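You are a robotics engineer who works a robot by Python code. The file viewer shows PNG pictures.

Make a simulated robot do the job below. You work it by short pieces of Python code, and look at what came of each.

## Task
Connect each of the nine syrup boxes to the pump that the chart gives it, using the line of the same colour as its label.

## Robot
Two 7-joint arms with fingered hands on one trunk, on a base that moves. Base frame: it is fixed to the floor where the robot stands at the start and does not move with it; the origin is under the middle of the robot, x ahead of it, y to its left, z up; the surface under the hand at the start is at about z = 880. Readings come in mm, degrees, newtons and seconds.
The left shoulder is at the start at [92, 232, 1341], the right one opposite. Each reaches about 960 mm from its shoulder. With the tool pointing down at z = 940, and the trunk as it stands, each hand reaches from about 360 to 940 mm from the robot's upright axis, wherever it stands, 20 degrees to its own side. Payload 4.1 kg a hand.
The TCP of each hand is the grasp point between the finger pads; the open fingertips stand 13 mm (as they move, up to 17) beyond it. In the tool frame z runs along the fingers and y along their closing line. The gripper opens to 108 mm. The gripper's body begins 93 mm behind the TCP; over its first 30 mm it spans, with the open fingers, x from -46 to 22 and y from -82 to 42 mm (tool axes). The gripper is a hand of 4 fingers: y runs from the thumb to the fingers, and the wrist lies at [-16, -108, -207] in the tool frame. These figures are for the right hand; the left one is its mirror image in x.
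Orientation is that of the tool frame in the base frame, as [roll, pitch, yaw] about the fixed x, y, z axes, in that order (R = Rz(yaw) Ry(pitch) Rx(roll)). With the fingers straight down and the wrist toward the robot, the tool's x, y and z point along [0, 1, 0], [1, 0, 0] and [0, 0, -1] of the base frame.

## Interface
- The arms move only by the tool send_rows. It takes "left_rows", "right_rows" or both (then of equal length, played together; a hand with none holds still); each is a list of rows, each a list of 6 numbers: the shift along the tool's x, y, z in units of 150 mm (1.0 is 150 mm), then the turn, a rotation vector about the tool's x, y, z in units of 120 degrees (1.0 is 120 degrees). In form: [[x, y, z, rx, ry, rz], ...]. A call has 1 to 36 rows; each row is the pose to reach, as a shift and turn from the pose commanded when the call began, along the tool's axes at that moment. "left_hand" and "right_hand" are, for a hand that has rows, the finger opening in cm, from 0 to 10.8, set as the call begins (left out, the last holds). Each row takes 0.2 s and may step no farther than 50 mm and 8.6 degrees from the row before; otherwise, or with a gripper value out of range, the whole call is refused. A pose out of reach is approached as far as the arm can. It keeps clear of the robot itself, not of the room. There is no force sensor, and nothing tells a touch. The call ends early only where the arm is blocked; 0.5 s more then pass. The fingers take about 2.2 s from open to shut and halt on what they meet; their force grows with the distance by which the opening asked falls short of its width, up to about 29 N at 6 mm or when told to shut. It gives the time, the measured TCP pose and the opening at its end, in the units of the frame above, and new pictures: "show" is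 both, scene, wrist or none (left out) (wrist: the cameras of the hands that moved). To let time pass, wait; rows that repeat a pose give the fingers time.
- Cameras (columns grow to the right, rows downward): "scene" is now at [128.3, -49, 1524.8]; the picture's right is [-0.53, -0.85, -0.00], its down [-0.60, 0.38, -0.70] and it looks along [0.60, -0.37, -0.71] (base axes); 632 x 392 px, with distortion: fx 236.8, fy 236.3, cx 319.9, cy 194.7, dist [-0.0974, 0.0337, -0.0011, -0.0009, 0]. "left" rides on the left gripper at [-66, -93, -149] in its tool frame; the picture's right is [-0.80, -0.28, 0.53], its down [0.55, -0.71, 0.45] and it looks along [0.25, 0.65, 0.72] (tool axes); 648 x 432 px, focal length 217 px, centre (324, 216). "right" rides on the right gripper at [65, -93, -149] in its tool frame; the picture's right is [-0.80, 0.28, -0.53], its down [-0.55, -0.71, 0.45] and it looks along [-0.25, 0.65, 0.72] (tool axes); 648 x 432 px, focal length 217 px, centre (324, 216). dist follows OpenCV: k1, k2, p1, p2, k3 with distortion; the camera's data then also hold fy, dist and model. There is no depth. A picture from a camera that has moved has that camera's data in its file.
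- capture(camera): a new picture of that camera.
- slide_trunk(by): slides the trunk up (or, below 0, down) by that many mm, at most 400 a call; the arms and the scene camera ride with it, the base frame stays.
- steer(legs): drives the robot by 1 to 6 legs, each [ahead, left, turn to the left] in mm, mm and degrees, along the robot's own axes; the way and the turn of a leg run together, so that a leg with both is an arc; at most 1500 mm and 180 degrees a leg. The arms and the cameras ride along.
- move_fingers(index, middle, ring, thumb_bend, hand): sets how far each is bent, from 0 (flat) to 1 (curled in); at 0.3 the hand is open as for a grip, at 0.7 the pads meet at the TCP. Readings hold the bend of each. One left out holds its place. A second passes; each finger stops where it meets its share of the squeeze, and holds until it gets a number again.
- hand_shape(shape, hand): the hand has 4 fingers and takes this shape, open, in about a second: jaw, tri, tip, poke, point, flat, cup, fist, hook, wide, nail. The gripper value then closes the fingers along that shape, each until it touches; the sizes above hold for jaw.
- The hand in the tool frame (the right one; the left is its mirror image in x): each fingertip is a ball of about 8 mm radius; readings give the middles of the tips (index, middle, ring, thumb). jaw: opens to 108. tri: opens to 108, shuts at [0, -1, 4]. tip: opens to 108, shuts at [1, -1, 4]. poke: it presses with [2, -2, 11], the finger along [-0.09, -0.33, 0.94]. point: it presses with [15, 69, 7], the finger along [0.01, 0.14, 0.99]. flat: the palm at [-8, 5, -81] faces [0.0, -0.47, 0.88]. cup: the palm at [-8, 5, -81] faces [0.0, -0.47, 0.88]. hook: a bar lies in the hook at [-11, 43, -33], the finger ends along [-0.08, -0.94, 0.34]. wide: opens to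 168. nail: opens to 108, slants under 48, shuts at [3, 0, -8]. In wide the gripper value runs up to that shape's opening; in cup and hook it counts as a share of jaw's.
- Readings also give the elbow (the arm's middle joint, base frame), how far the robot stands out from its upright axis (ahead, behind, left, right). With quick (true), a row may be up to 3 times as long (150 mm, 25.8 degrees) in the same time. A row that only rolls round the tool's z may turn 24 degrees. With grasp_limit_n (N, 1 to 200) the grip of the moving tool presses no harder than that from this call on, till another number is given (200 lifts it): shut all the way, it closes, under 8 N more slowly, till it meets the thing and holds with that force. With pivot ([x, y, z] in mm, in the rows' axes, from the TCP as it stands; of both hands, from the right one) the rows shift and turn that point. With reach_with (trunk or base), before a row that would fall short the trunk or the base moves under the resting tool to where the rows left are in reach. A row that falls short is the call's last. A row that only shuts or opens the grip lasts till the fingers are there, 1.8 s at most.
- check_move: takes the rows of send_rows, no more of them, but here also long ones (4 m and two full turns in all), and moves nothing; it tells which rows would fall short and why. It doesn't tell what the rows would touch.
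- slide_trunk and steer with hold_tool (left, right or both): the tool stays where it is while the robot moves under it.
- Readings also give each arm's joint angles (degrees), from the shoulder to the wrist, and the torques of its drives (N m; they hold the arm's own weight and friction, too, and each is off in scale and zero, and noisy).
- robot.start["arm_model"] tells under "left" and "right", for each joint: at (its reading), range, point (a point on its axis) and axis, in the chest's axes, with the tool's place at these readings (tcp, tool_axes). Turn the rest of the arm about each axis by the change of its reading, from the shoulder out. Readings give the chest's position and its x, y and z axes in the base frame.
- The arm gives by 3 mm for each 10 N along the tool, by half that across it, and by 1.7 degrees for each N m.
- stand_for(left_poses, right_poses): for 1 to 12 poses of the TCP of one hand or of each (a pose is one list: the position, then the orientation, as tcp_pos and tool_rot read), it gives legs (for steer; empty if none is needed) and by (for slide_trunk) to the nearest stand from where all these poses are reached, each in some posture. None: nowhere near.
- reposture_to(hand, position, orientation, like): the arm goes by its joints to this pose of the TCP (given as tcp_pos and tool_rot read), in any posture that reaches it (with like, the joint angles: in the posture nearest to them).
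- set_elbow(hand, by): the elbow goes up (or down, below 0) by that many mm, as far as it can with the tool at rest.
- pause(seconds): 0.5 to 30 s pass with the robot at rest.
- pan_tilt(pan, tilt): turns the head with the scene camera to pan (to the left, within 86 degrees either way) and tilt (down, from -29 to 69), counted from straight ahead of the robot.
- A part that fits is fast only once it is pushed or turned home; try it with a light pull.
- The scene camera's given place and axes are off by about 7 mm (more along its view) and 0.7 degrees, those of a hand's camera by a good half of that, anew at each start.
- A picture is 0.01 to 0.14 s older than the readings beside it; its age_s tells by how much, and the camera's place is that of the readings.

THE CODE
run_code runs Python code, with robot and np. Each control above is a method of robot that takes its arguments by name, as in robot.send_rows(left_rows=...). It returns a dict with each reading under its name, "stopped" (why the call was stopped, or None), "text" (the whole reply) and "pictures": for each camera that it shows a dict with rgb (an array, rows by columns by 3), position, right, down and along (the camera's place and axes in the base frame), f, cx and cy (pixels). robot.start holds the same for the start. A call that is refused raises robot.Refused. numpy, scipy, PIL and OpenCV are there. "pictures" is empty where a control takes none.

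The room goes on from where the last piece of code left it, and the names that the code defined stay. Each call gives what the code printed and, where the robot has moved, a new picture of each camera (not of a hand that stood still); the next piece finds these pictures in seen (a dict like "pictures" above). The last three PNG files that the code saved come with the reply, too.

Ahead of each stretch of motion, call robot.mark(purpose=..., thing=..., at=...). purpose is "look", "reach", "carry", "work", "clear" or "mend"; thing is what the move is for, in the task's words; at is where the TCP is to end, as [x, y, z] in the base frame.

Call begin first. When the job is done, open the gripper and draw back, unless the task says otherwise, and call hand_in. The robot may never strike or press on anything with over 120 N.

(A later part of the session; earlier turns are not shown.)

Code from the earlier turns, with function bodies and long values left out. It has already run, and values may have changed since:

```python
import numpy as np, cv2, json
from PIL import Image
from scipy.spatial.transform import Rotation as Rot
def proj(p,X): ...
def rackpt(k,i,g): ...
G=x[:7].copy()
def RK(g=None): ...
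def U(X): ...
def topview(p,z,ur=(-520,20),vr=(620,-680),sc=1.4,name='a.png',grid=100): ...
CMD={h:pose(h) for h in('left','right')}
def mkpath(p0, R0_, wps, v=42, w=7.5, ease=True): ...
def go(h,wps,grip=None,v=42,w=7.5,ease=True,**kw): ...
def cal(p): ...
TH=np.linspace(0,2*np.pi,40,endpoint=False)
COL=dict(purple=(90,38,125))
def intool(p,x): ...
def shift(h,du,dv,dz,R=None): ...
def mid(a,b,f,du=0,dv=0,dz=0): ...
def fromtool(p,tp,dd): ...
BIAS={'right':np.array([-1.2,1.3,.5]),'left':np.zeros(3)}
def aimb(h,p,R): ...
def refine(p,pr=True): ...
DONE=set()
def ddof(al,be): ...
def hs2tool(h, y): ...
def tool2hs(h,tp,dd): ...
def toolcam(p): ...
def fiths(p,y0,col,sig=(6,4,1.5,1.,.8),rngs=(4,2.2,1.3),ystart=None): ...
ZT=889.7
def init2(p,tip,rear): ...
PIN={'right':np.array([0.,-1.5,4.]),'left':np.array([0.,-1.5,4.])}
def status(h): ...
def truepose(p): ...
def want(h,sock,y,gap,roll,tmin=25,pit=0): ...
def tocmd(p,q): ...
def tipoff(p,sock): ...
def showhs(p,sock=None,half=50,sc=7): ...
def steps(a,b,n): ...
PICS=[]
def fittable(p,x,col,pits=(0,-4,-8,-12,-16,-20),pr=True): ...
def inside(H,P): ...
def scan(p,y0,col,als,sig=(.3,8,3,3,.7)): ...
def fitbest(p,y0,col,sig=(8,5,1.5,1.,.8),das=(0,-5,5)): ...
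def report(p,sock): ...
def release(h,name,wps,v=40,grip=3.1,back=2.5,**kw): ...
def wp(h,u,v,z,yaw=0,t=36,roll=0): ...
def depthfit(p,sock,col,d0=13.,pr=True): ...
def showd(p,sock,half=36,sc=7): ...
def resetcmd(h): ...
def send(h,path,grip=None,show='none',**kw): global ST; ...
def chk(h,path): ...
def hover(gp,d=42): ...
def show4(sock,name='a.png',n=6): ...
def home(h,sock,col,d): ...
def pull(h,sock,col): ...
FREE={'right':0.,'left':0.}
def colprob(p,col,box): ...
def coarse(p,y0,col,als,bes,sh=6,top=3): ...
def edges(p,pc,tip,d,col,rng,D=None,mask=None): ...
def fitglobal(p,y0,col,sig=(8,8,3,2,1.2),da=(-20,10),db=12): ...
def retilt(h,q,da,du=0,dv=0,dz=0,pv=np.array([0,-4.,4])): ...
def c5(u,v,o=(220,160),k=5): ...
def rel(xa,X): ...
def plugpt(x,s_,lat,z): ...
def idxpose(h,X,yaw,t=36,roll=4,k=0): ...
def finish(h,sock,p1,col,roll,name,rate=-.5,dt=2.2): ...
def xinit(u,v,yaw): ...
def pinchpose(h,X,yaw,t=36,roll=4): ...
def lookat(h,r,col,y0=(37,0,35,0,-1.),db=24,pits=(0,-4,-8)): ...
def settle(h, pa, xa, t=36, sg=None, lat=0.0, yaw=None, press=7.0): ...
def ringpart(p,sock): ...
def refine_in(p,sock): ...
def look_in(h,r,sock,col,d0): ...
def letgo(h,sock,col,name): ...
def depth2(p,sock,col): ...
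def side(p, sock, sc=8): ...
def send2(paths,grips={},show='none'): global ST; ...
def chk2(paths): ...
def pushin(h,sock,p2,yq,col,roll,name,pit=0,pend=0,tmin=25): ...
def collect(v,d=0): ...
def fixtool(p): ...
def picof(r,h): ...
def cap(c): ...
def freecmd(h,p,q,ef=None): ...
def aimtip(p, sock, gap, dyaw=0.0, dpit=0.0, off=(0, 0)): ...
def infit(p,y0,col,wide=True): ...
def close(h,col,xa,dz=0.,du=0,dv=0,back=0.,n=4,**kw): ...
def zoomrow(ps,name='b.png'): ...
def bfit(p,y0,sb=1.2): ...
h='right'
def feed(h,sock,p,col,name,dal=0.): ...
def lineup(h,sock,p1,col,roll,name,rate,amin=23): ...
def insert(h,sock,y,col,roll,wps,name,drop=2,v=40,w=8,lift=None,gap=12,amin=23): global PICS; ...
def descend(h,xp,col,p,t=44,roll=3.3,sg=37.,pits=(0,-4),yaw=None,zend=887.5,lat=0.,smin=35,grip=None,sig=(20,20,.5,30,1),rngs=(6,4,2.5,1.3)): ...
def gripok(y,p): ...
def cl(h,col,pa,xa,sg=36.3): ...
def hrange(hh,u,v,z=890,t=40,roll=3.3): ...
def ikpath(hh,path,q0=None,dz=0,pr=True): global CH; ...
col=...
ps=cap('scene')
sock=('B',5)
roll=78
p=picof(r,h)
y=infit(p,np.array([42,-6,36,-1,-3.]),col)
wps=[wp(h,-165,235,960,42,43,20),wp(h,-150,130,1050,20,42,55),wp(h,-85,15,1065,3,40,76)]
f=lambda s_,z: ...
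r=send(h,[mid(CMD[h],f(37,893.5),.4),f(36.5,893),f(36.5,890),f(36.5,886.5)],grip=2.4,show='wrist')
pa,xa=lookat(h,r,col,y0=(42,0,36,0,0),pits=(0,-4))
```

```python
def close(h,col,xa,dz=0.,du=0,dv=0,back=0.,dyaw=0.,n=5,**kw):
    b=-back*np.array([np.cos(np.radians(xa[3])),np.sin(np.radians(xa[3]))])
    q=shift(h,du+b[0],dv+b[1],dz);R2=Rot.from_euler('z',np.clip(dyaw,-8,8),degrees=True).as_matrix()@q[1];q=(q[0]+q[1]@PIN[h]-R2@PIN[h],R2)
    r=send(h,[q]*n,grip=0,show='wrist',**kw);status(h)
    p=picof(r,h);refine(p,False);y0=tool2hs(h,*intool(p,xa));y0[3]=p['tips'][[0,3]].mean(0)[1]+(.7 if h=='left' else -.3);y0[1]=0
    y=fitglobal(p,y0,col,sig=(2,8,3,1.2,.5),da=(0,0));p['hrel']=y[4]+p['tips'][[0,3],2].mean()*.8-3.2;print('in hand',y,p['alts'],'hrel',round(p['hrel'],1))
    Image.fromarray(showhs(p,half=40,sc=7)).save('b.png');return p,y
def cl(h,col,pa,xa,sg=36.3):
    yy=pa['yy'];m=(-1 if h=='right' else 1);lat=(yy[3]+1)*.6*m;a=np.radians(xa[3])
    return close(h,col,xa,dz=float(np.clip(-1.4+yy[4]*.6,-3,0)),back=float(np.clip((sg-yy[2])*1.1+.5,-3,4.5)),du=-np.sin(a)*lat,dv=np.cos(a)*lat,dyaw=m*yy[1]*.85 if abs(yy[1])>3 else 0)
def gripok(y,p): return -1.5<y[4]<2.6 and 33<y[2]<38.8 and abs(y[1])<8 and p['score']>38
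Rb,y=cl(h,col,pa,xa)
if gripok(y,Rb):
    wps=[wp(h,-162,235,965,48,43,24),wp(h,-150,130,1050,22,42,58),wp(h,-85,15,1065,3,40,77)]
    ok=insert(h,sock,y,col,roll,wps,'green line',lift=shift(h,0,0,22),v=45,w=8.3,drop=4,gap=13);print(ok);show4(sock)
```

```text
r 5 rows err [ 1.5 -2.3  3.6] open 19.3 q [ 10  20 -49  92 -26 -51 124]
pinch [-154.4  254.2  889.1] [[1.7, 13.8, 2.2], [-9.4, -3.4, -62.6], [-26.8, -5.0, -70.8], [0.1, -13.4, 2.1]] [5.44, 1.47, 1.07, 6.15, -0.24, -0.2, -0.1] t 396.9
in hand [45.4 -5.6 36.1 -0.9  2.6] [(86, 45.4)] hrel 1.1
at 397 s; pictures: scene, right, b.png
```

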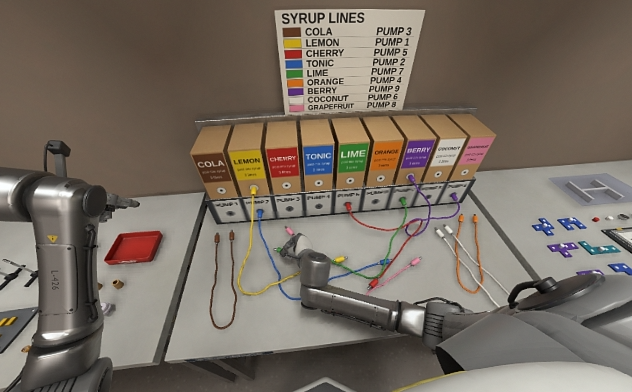

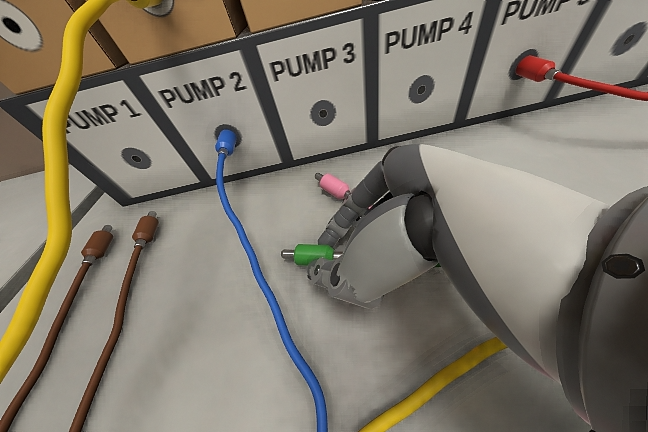

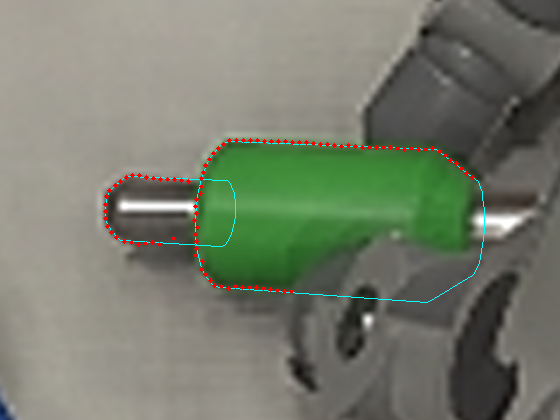

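```python
wps=[wp(h,-162,235,965,48,43,24),wp(h,-150,130,1050,22,42,58),wp(h,-85,15,1065,3,40,77)]
ok=insert(h,sock,y-[1,-2,0,0,.7],col,roll,wps,'green line',lift=shift(h,0,0,22),v=45,w=8.3,drop=3,gap=13);print(ok);show4(sock)
```

```text
r 15 rows err [-0.4 -1.7  1.1] open 17.5 q [  9  15  12 115  35 -87 148]
sockets P6 B3 B4 B5 B6 v [0.29, 0.55, -0.2, -0.1, 0.0, -0.08]
t 401.0 y [43.8 -4.9 36.8 -0.5  1.3] score [(69, 43.9), (70, 43.8), (71, 43.8)] tip off [-12.8   3.4  -0.1] [2.7 1.1]
   tips [[0.6, 15.2, 2.7], [0.1, -13.4, 2.1]] rate -0.2
r 6 rows err [-0.3 -0.5  0.9] open 17.7 q [ 12  16  11 111  34 -87 151]
   depth ('B', 5) [ 7.7  0.1 -0.1 -0.1 -1.4] sd 0.46 score 50
   torq6 1.34
r 3 rows err [-7.8 -0.4  1.3] open 16.5 q [ 13  16  11 109  34 -86 150]
   depth ('B', 5) [14.2  0.   0.   0.2 -0.8] sd 0.36 score 55
   torq6 3.58
r 2 rows err [ 2.  -2.   1.1] open 15.9 q [ 12  16  11 111  34 -86 150]
   depth ('B', 5) [13.9 -0.2 -0.  -0.1 -1.1] sd 0.38 score 49
   torq6 0.11
True
at 405 s; pictures: scene, right, a.png
```

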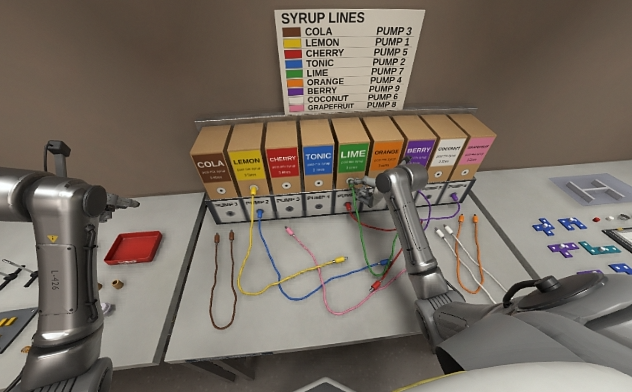

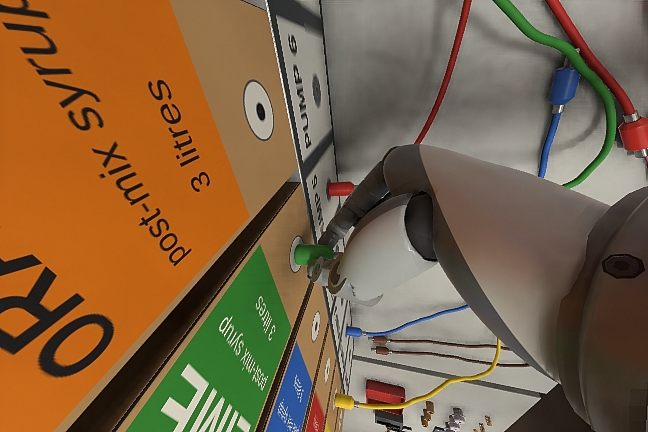

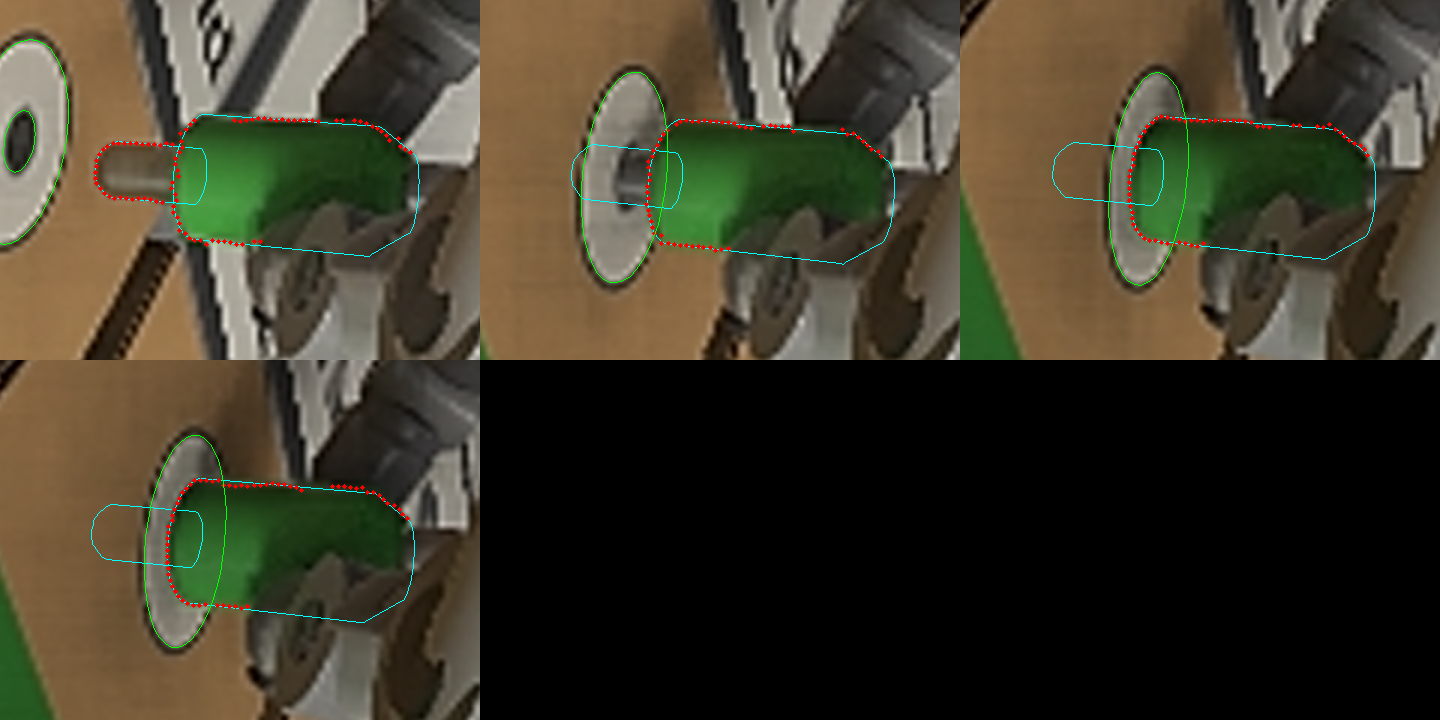

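```python
pq,d=letgo(h,sock,col,'green line')
ps=cap('scene');topview(cal(ps),ZT,ur=(-470,20),vr=(550,-350),name='b.png',sc=1.6)
h='left';col=COL['yellow'];sock=('P',1);roll=40
xy=xinit(-203,36,-80);gp=pinchpose(h,plugpt(xy,36,0,890),-80,43,3.3);hv=hover(gp,48)
pL=mkpath(*CMD[h],[wp(h,-240,400,1130,-35,40,12),wp(h,-235,200,1010,-68,42,5),hv],v=45,w=8.3)
pR=mkpath(*CMD['right'],[wp('right',-110,-90,1085,-3,40,62),wp('right',-210,-290,1100,-25,42,25)],v=40,w=8.3)
wps=[wp(h,-215,80,930,-78,43,5),wp(h,-255,230,985,-52,43,20),wp(h,-255,410,985,-18,42,34),wp(h,-140,455,958,-2,41,roll)]
rest=mkpath(*gp,wps+[aimb(h,*want(h,sock,np.array([39,0,36,0,0.]),g,roll)) for g in(12,-20)],v=46,w=8.3)
print(len(pL),len(pR),len(rest));okp=chk2({'left':(pL+[gp]+rest)[::-1][::2][::-1],'right':pR})
```

```text
r 5 rows err [1.2 0.7 0.5] open 32.1 q [ 11  17  14 112  36 -88 150]
   depth ('B', 5) [13.9 -0.1 -0.1 -0.1 -0.8] sd 0.38 score 56
15 11 17
17 every row is in reach
at 406 s; pictures: scene, right, c.png, b.png
```

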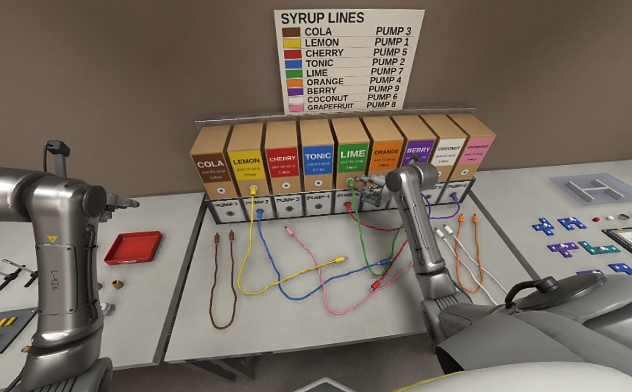

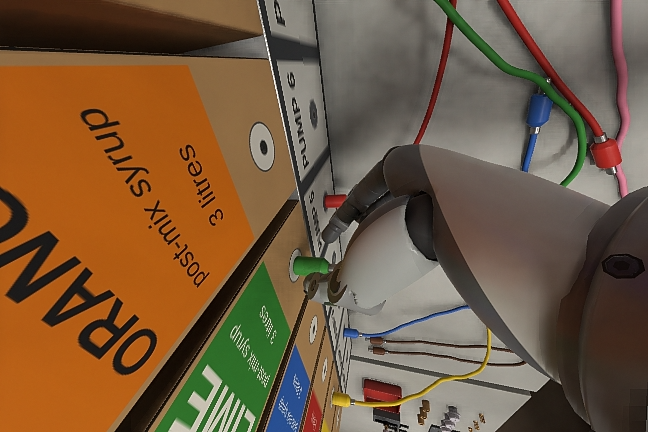

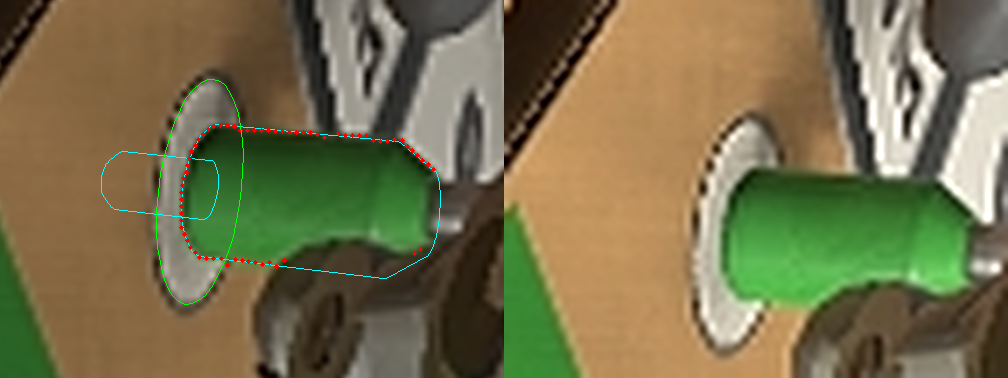

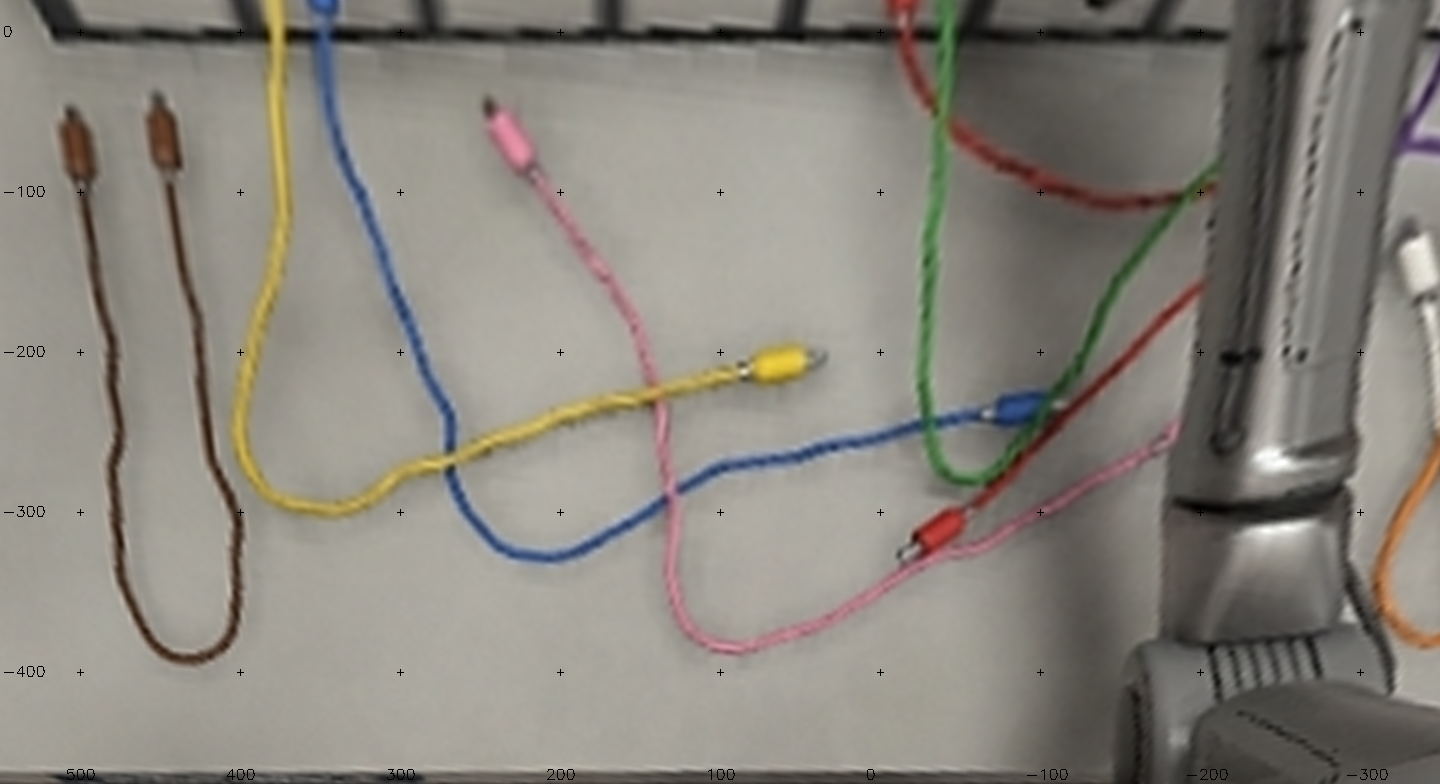

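```python
robot.mark(purpose='reach',thing='yellow line',at=list(map(float,gp[0])))
r=send2({'left':pL,'right':pR},{'left':2.9},show='wrist');ph=picof(r,h)
BIAS['left']=np.array([-.5,0,1.])
pa,xa=descend(h,xy,col,ph,t=43,sg=37,zend=886.5)
```

```text
l 15 rows err [ 1.6 -5.  -3. ] open 29.8 q [ 23   6 -64  88  -1 -43  91]
r 15 rows err [ 0.4 -1.9  2.6] open 31.1 q [ -13   34   11  133    2 -108  151]
sockets P3 P4 P6 P8 B6 v [-0.14, -0.17, 0.18, -0.02, 0.03, -0.0]
plug [-202.5   34.3  889.6  -79.9   -0. ] med 0.07 n 105
[(0, 93), (-4, 84)]
plug [-202.5   34.4  889.7  -79.9   -0. ] score 93
l 5 rows err [ 2.7 -2.7  3.6] open 30.2 q [ 22   0 -64  77  -5 -37  91]
pinch [-204.3   67.1  889.8] [[-0.9, 22.0, 3.7], [8.1, -4.2, -50.3], [27.7, -7.8, -59.9], [1.2, -23.2, 2.6]] [11.22, -6.36, 0.88, 6.71, -0.44, -0.63, -0.45] t 411.8
[(0, 88), (-4, 67)]
plug [-201.9   34.4  889.6  -79.7   -0. ] in hand [43.5  0.3 32.8 -3.7 -0.2]
at 412 s; pictures: scene, right, left, a.png
```

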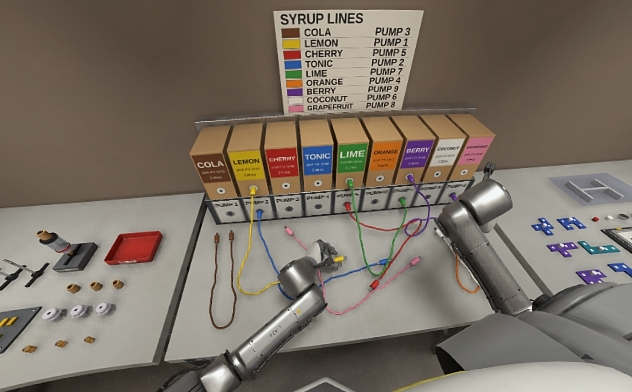

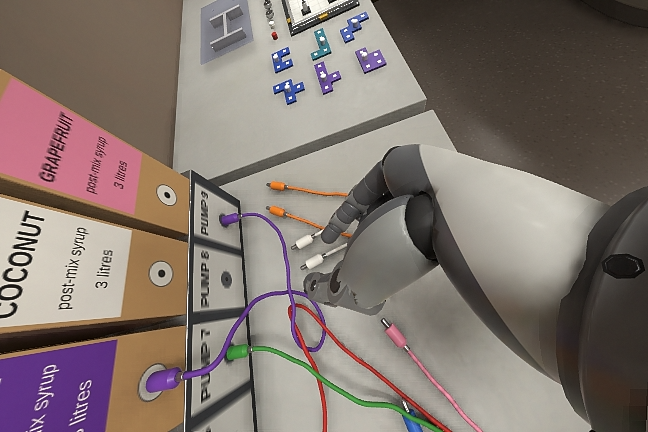

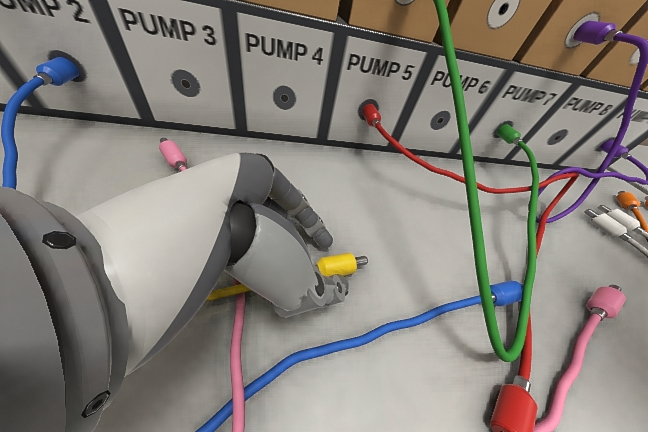

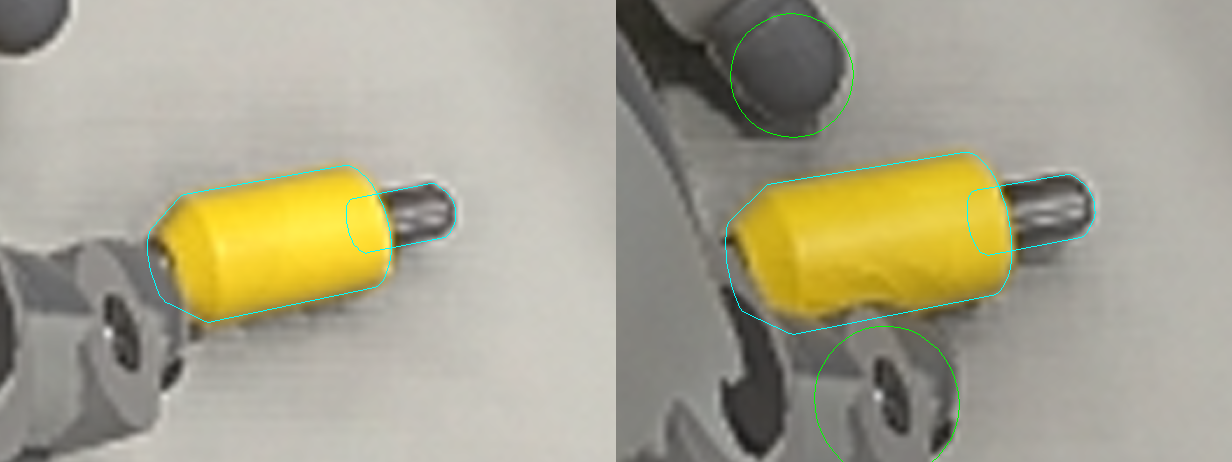

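```python
Rb,y=cl(h,col,pa,xa)
if gripok(y,Rb) and y[4]>-.6:
    wps=[wp(h,-250,230,985,-52,43,22),wp(h,-250,410,990,-18,42,36),wp(h,-140,455,958,-2,41,roll)]
    ok=insert(h,sock,y-[1,0,0,0,.5],col,roll,wps,'yellow line',lift=shift(h,0,5,30),v=47,w=8.3,drop=3,gap=13);print(ok);show4(sock)
```

```text
l 5 rows err [ 4.4 -3.3  5.8] open 9.1 q [ 22   0 -64  77  -6 -36  91]
pinch [-205.    70.6  890.5] [[-1.2, 13.8, 4.1], [9.9, -3.0, -53.5], [26.9, -7.4, -62.0], [0.5, -13.5, 3.0]] [7.46, -2.5, -0.52, 4.14, 0.6, -1.64, -0.67] t 413.5
in hand [44.4  2.  35.2  3.3 -0.8] [(76, 44.4)] hrel -1.1
at 414 s; pictures: scene, left, b.png
```

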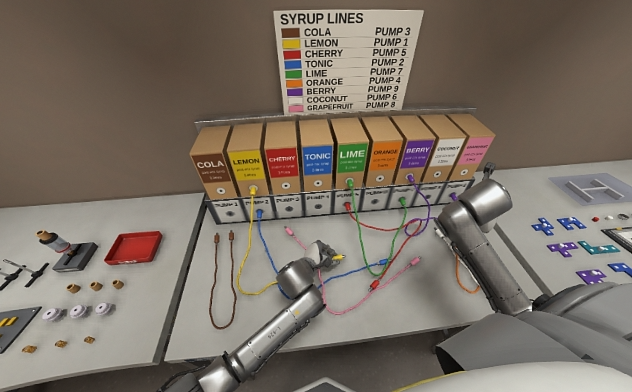

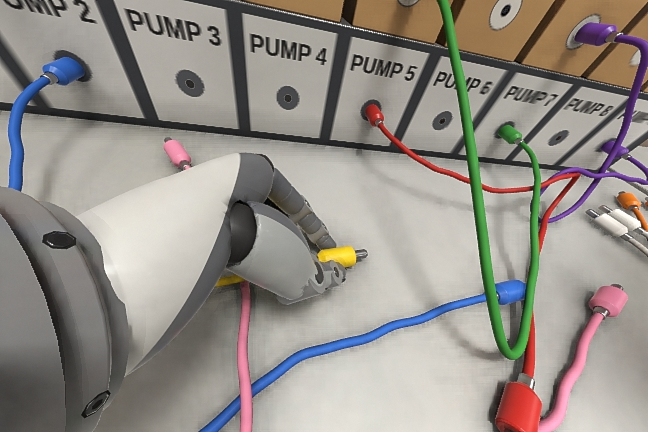

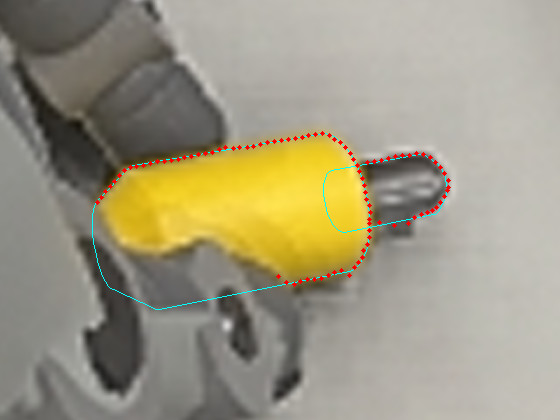

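```python
r=send(h,[shift(h,0,0,0)]*3,grip=2.5,show='wrist');status(h)
pa,xa=lookat(h,r,col,y0=(43,0,36,0,0),pits=(0,-4));pa['yy']=tool2hs(h,*intool(pa,xa))
yy=pa['yy'];Rb,y=close(h,col,xa,dz=1.,back=float(np.clip(36-yy[2],-2,3)),dyaw=yy[1]*.85 if abs(yy[1])>3 else 0)
if -.3<y[4]<3.5 and 33<y[2]<38.8 and abs(y[1])<8:
    roll=48;wps=[wp(h,-250,230,985,-52,43,24),wp(h,-250,410,990,-18,42,42),wp(h,-140,455,958,-2,41,roll)]
    ok=insert(h,sock,y-[1,0,0,0,.5],col,roll,wps,'yellow line',lift=shift(h,0,5,30),v=47,w=8.3,drop=2,gap=13);print(ok);show4(sock)
```

```text
l 3 rows err [ 3.3 -4.9  3.7] open 21.7 q [ 22   0 -64  77  -5 -37  91]
pinch [-206.1   69.   888.4] [[-1.8, 13.7, 2.8], [9.6, -2.9, -56.6], [27.4, -6.9, -65.1], [-0.1, -14.2, 1.5]] [12.45, -3.43, 2.8, 6.05, -0.63, -0.85, -0.48] t 415.8
[(0, 88), (-4, 73)]
plug [-199.6   36.8  889.7  -83.1   -0.1] in hand [43.8 -3.1 34.   2.4  2.7]
l 5 rows err [ 2.5 -4.1  3.3] open 19.6 q [ 23   2 -65  78  -1 -36  89]
pinch [-207.1   71.7  889. ] [[-1.8, 13.7, 2.8], [9.5, -2.0, -62.8], [27.1, -5.2, -71.2], [0.0, -13.2, 1.5]] [12.32, -1.91, 2.26, 6.48, -0.79, -1.29, -0.64] t 417.3
in hand [44.9 -2.7 34.9  3.   1.4] [(71, 44.9)] hrel -0.0
l 17 rows err [ 1.7 -3.9 -0. ] open 11.8 q [ 31   9 -28  75  15 -67 140]
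sockets P1 B1 v [0.65, 0.95, 0.27, -0.07, 0.07, 0.01]
t 421.9 y [45.5 -2.1 36.4  2.6 -0.5] score [(58, 45.5), (55, 45.7), (58, 45.3)] tip off [-8.  -7.7 -3.1] [-2.5 -2.6]
   tips [[-1.5, 13.9, 3.9], [0.1, -13.6, 2.9]] rate 0.3
l 1 rows err [ 1.4 -4.3 -1.5] open 11.9 q [ 29   8 -27  76  10 -64 144]
sockets P1 B1 v [0.68, 0.63, -0.07, -0.08, 0.05, -0.01]
t 422.9 y [45.6 -1.4 36.4  2.8 -0.9] score [(56, 47.0), (64, 45.6), (61, 44.5)] tip off [-8.9  1.4 -1.4] [1.4 0.1]
l 6 rows err [-4.9 -2.1 -0.7] open 11.3 q [ 31   8 -27  73  12 -63 142]
   depth ('P', 1) [ 0.9  0.1 -0.   0.2  0.4] sd 0.58 score 44
   torq6 3.39
l 2 rows err [ 0.5 -3.2 -1.5] open 10.5 q [ 29   9 -28  76  11 -64 143]
sockets P1 B1 v [0.78, 1.01, -0.62, -0.07, 0.07, 0.01]
t 426.0 y [48.4  0.6 36.5  2.6 -1.1] score [(44, 48.8), (44, 50.4), (55, 48.4)] tip off [-6.8 -0.8 -1.5] [-0.6 -3.2]
False
at 426 s; pictures: scene, left, b.png, a.png
```

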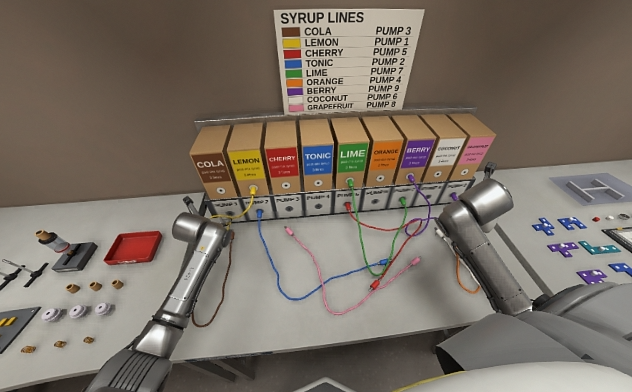

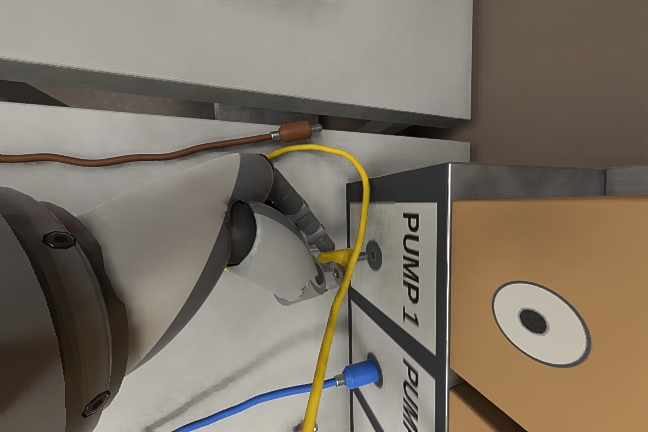

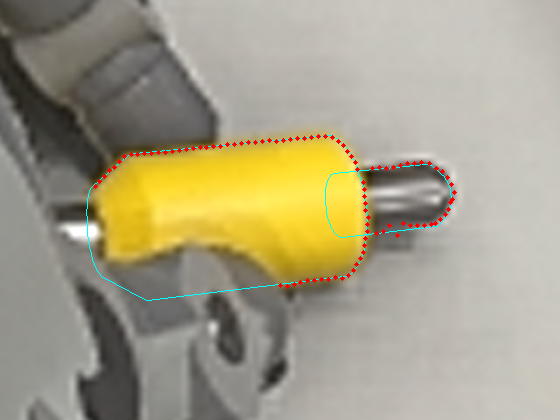

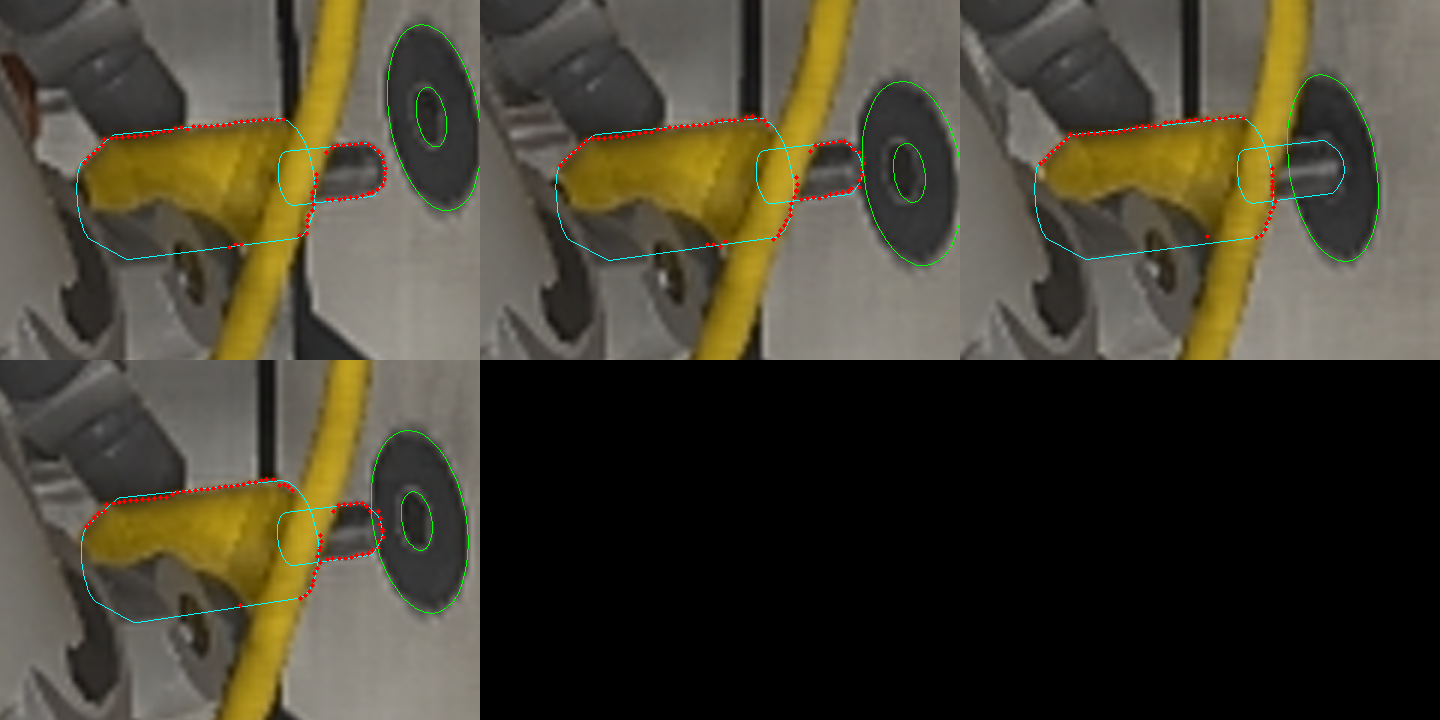

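```python
ims=[]
for p in PICS[1:4]:
    x0,y0,x1,y1=345,236,390,276;sc=11
    im=cv2.resize(p['rgb'][y0:y1,x0:x1],None,fx=sc,fy=sc,interpolation=cv2.INTER_LANCZOS4);im=(255*(im/255.)**.55).astype(np.uint8)
    pc=cal(p);c=rackpt(*sock,G);o,Rk=RK()
    for rad in(4.,5.5):
        X=c+rad*(np.outer(np.cos(TH),Rk[:,1])+np.outer(np.sin(TH),Rk[:,2]));uv=(proj(pc,X)-[x0,y0])*sc+(sc-1)/2
        for q_ in uv[::2]: cv2.circle(im,tuple(map(int,q_)),1,(0,255,0),-1)
    ims.append(im);print(U(pc['position']),U(truepose(p)[0]+truepose(p)[1]@PIN[h]),p['tips'][[0,3]].tolist())
Image.fromarray(np.hstack(ims)).save('a.png')
topview(cal(PICS[-1]),ZT,ur=(-300,20),vr=(640,320),name='b.png',sc=3,grid=20);
```

```text
[-109.7  497.2 1113. ] [-45.2 445.8 943.4] [[-1.2, 14.4, 3.8], [0.1, -13.6, 2.9]]
[ -95.2  498.6 1114.6] [-33.3 445.9 944.4] [[-0.6, 12.7, 3.4], [-0.2, -11.6, 3.0]]
[-106.1  497.9 1115.1] [-43.1 445.2 945.3] [[-0.9, 13.5, 4.5], [-0.2, -12.8, 2.7]]
at 426 s; pictures: a.png, b.png
```

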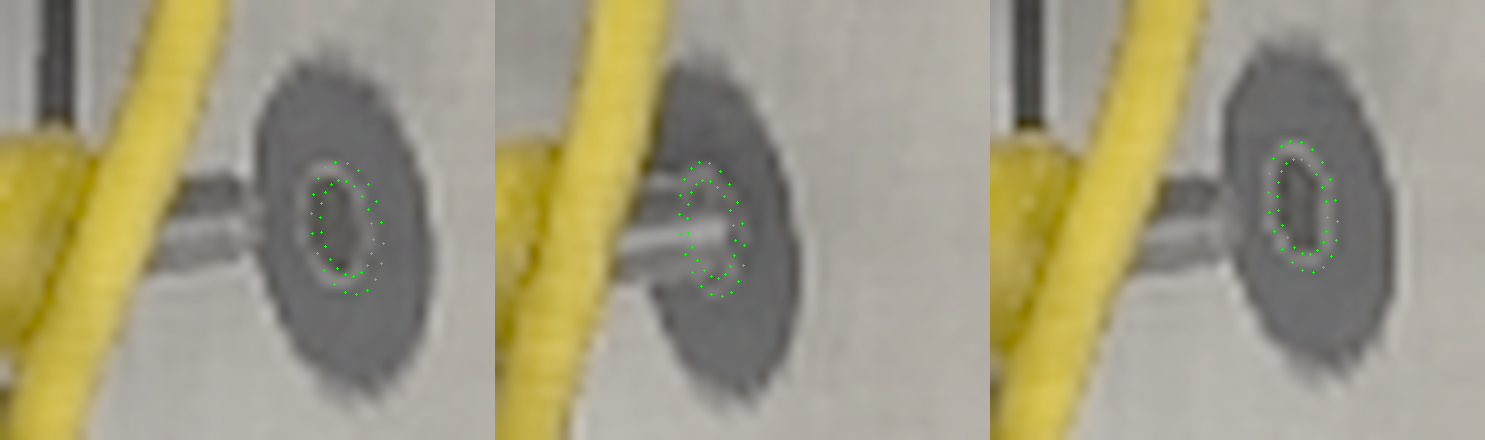

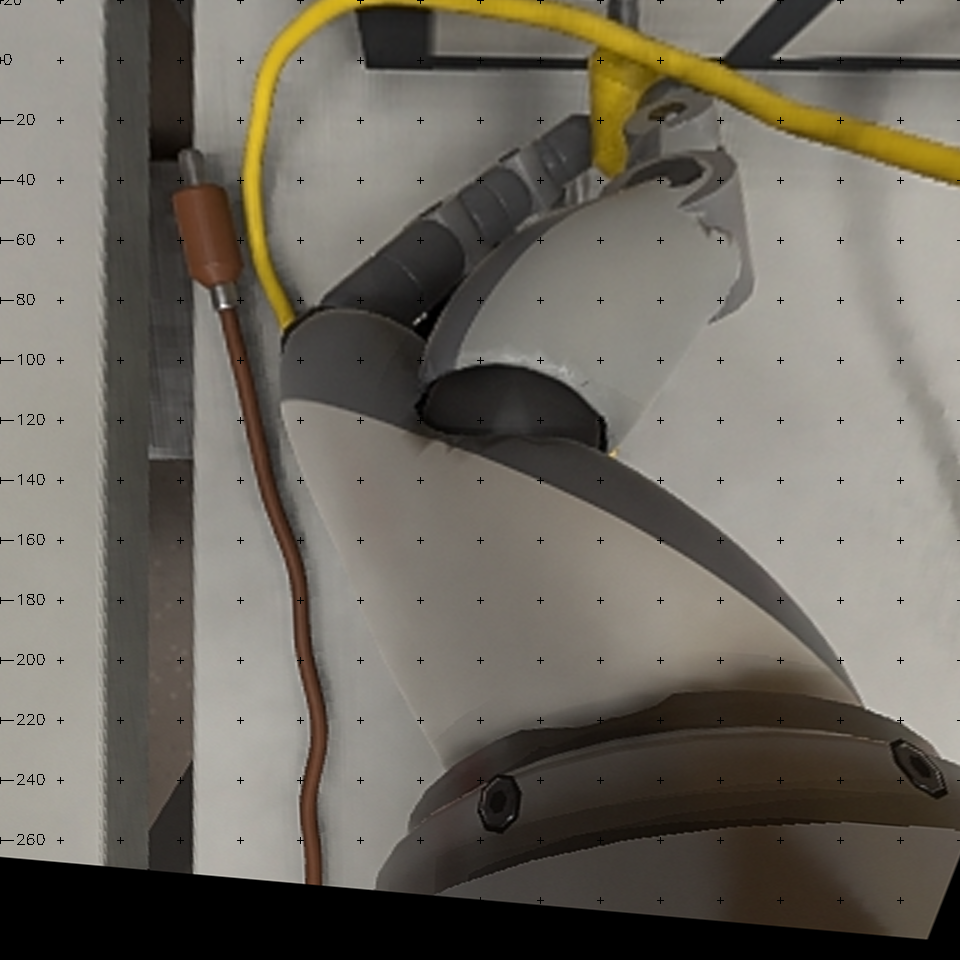

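```python
def feed(h,sock,p,col,name,dal=0.,off=(0,0)):
    pp=dict(p);pp['y']=p['y']+[dal,0,0,0,0]
    o,an=tipoff(pp,sock);ay=-np.clip(an[0],-5,5);ap=-np.clip(an[1],-5,5)
    g0=-o[0];gs=[g for g in(6,) if g0-g>2.5 or np.hypot(*(o[1:]-off))>2]+[3,.5,-2,-5,-8.5]
    f=lambda g:aimtip(pp,sock,g,ay,ap,off)
    robot.mark(purpose='work',thing=name,at=list(map(float,f(-14.5)[0])))
    r=send(h,[f(g) for g in gs],show='wrist');DONE.add(sock);p3,d=look_in(h,r,sock,col,(1,7))
    if d<3.5 or p3['dscore']<22:
        DONE.discard(sock);robot.mark(purpose='mend',thing=name,at=list(map(float,f(7)[0])))
        r=send(h,[f(0),f(7)],show='wrist');q=picof(r,h);refine(q);infit(q,pp['y'],col);PICS.append(q);report(q,sock);return False
    if p3['tips'][0,1]-p3['tips'][3,1]<19: print('pinch has slipped');return False
    return home(h,sock,col,d)
p=dict(PICS[3]);p['y']=PICS[1]['y'].copy();print(tipoff(p,sock));FREE['left']=1.
ok=feed(h,sock,p,col,'yellow line',0,(-.3,-2.0));print(ok);show4(sock,n=3)
```

```text
(array([-6.8, -0.1,  0.5]), array([0.1, 0.1]))
l 6 rows err [-1.5 -3.2 -1.9] open 9.6 q [ 31   8 -28  72  12 -62 142]
   depth ('P', 1) [ 4.1 -0.1 -0.1  1.7 -0.3] sd 0.61 score 41
   torq6 1.47
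l 3 rows err [-8.4 -1.7  0.3] open 8.4 q [ 34   8 -28  68  13 -62 141]
   depth ('P', 1) [13.9 -0.1  0.1 -0.1  0. ] sd 0.44 score 42
   torq6 3.75
l 2 rows err [ 3.  -2.2 -1.3] open 8.5 q [ 32   8 -27  71  12 -62 142]
   depth ('P', 1) [13.5 -0.2 -0.1  0.5  0.1] sd 0.45 score 44
   torq6 -0.26
True
at 431 s; pictures: scene, left, a.png
```

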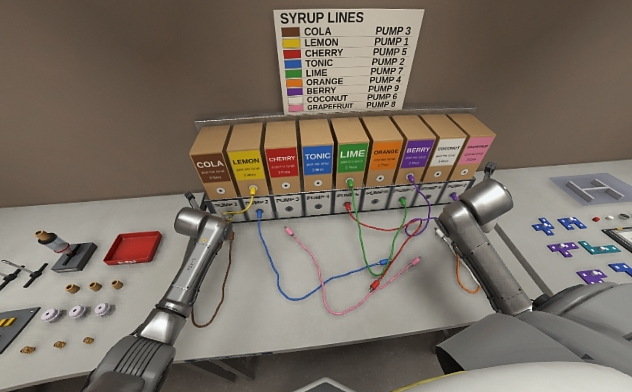

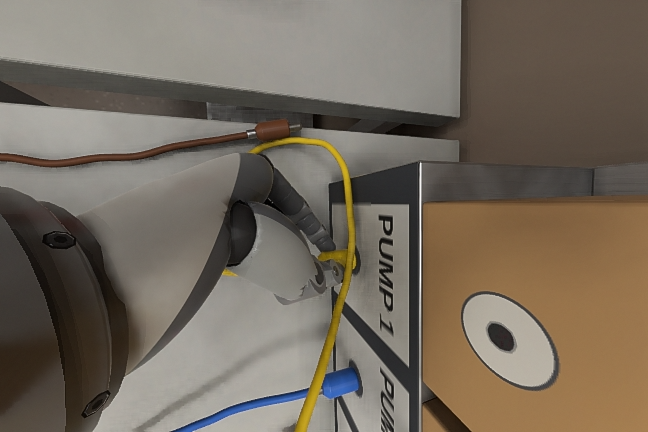

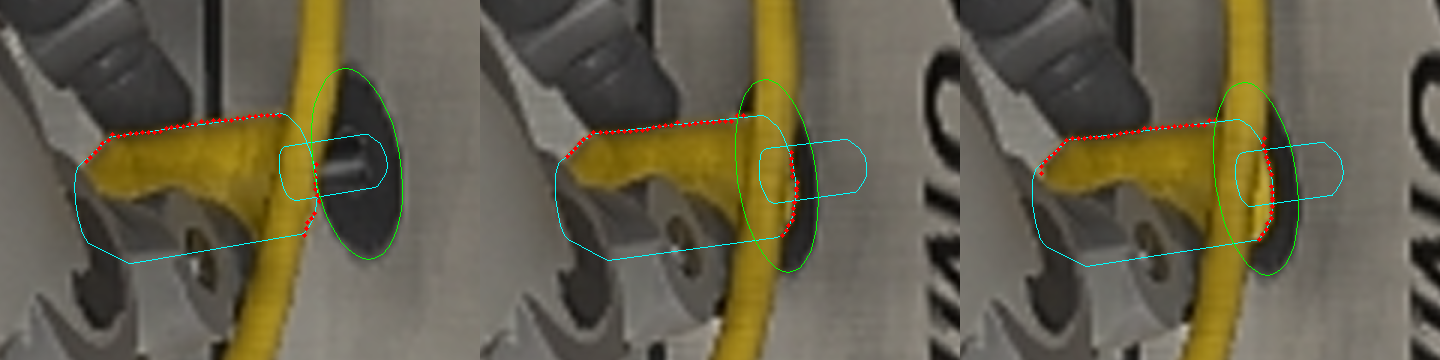

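```python
c=shift(h,2.5,0,0);Rk=RK()[1]
S=lambda du,dv,dz,R=None:(c[0]+Rk@np.array([du,dv,dz],float),c[1] if R is None else R)
end=wp(h,-190,455,1040,-5,41,20)
path=[c,c,c,S(-6,4,4),S(-22,9,9)]+mkpath(*S(-22,9,9),[S(-60,10,25),end],v=35,w=8,ease=True)
robot.mark(purpose='clear',thing='yellow line',at=list(map(float,end[0])))
r=send(h,path,grip=3.1,show='wrist');p=picof(r,h);refine(p)
depthfit(p,sock,col);depthfit(p,('P',2),COL['blue']);depthfit(p,('B',2),col)
Image.fromarray(showd(p,sock,sc=8) if False else cv2.resize(p['rgb'],None,fx=2,fy=2,interpolation=cv2.INTER_CUBIC)).save('a.png')
ps=cap('scene');topview(cal(ps),ZT,ur=(-470,20),vr=(650,-250),name='b.png',sc=1.6);
```

```text
l 12 rows err [-0.8 -2.7 -1.7] open 30.3 q [ 19  20 -40 114  -7 -94 136]
sockets B1 v [0.43, 0.04, -0.36, -0.0, 0.06, 0.0]
   depth ('P', 1) [12.8 -0.2 -0.2 -0.9 -1.8] sd 0.72 score 50
   depth ('P', 2) [12.9 -0.  -0.  -1.  -0.1] sd 0.67 score 36
   depth ('B', 2) [13.5  0.1  0.4  1.4  1.2] sd 0.84 score 82
at 434 s; pictures: scene, left, a.png, b.png
```

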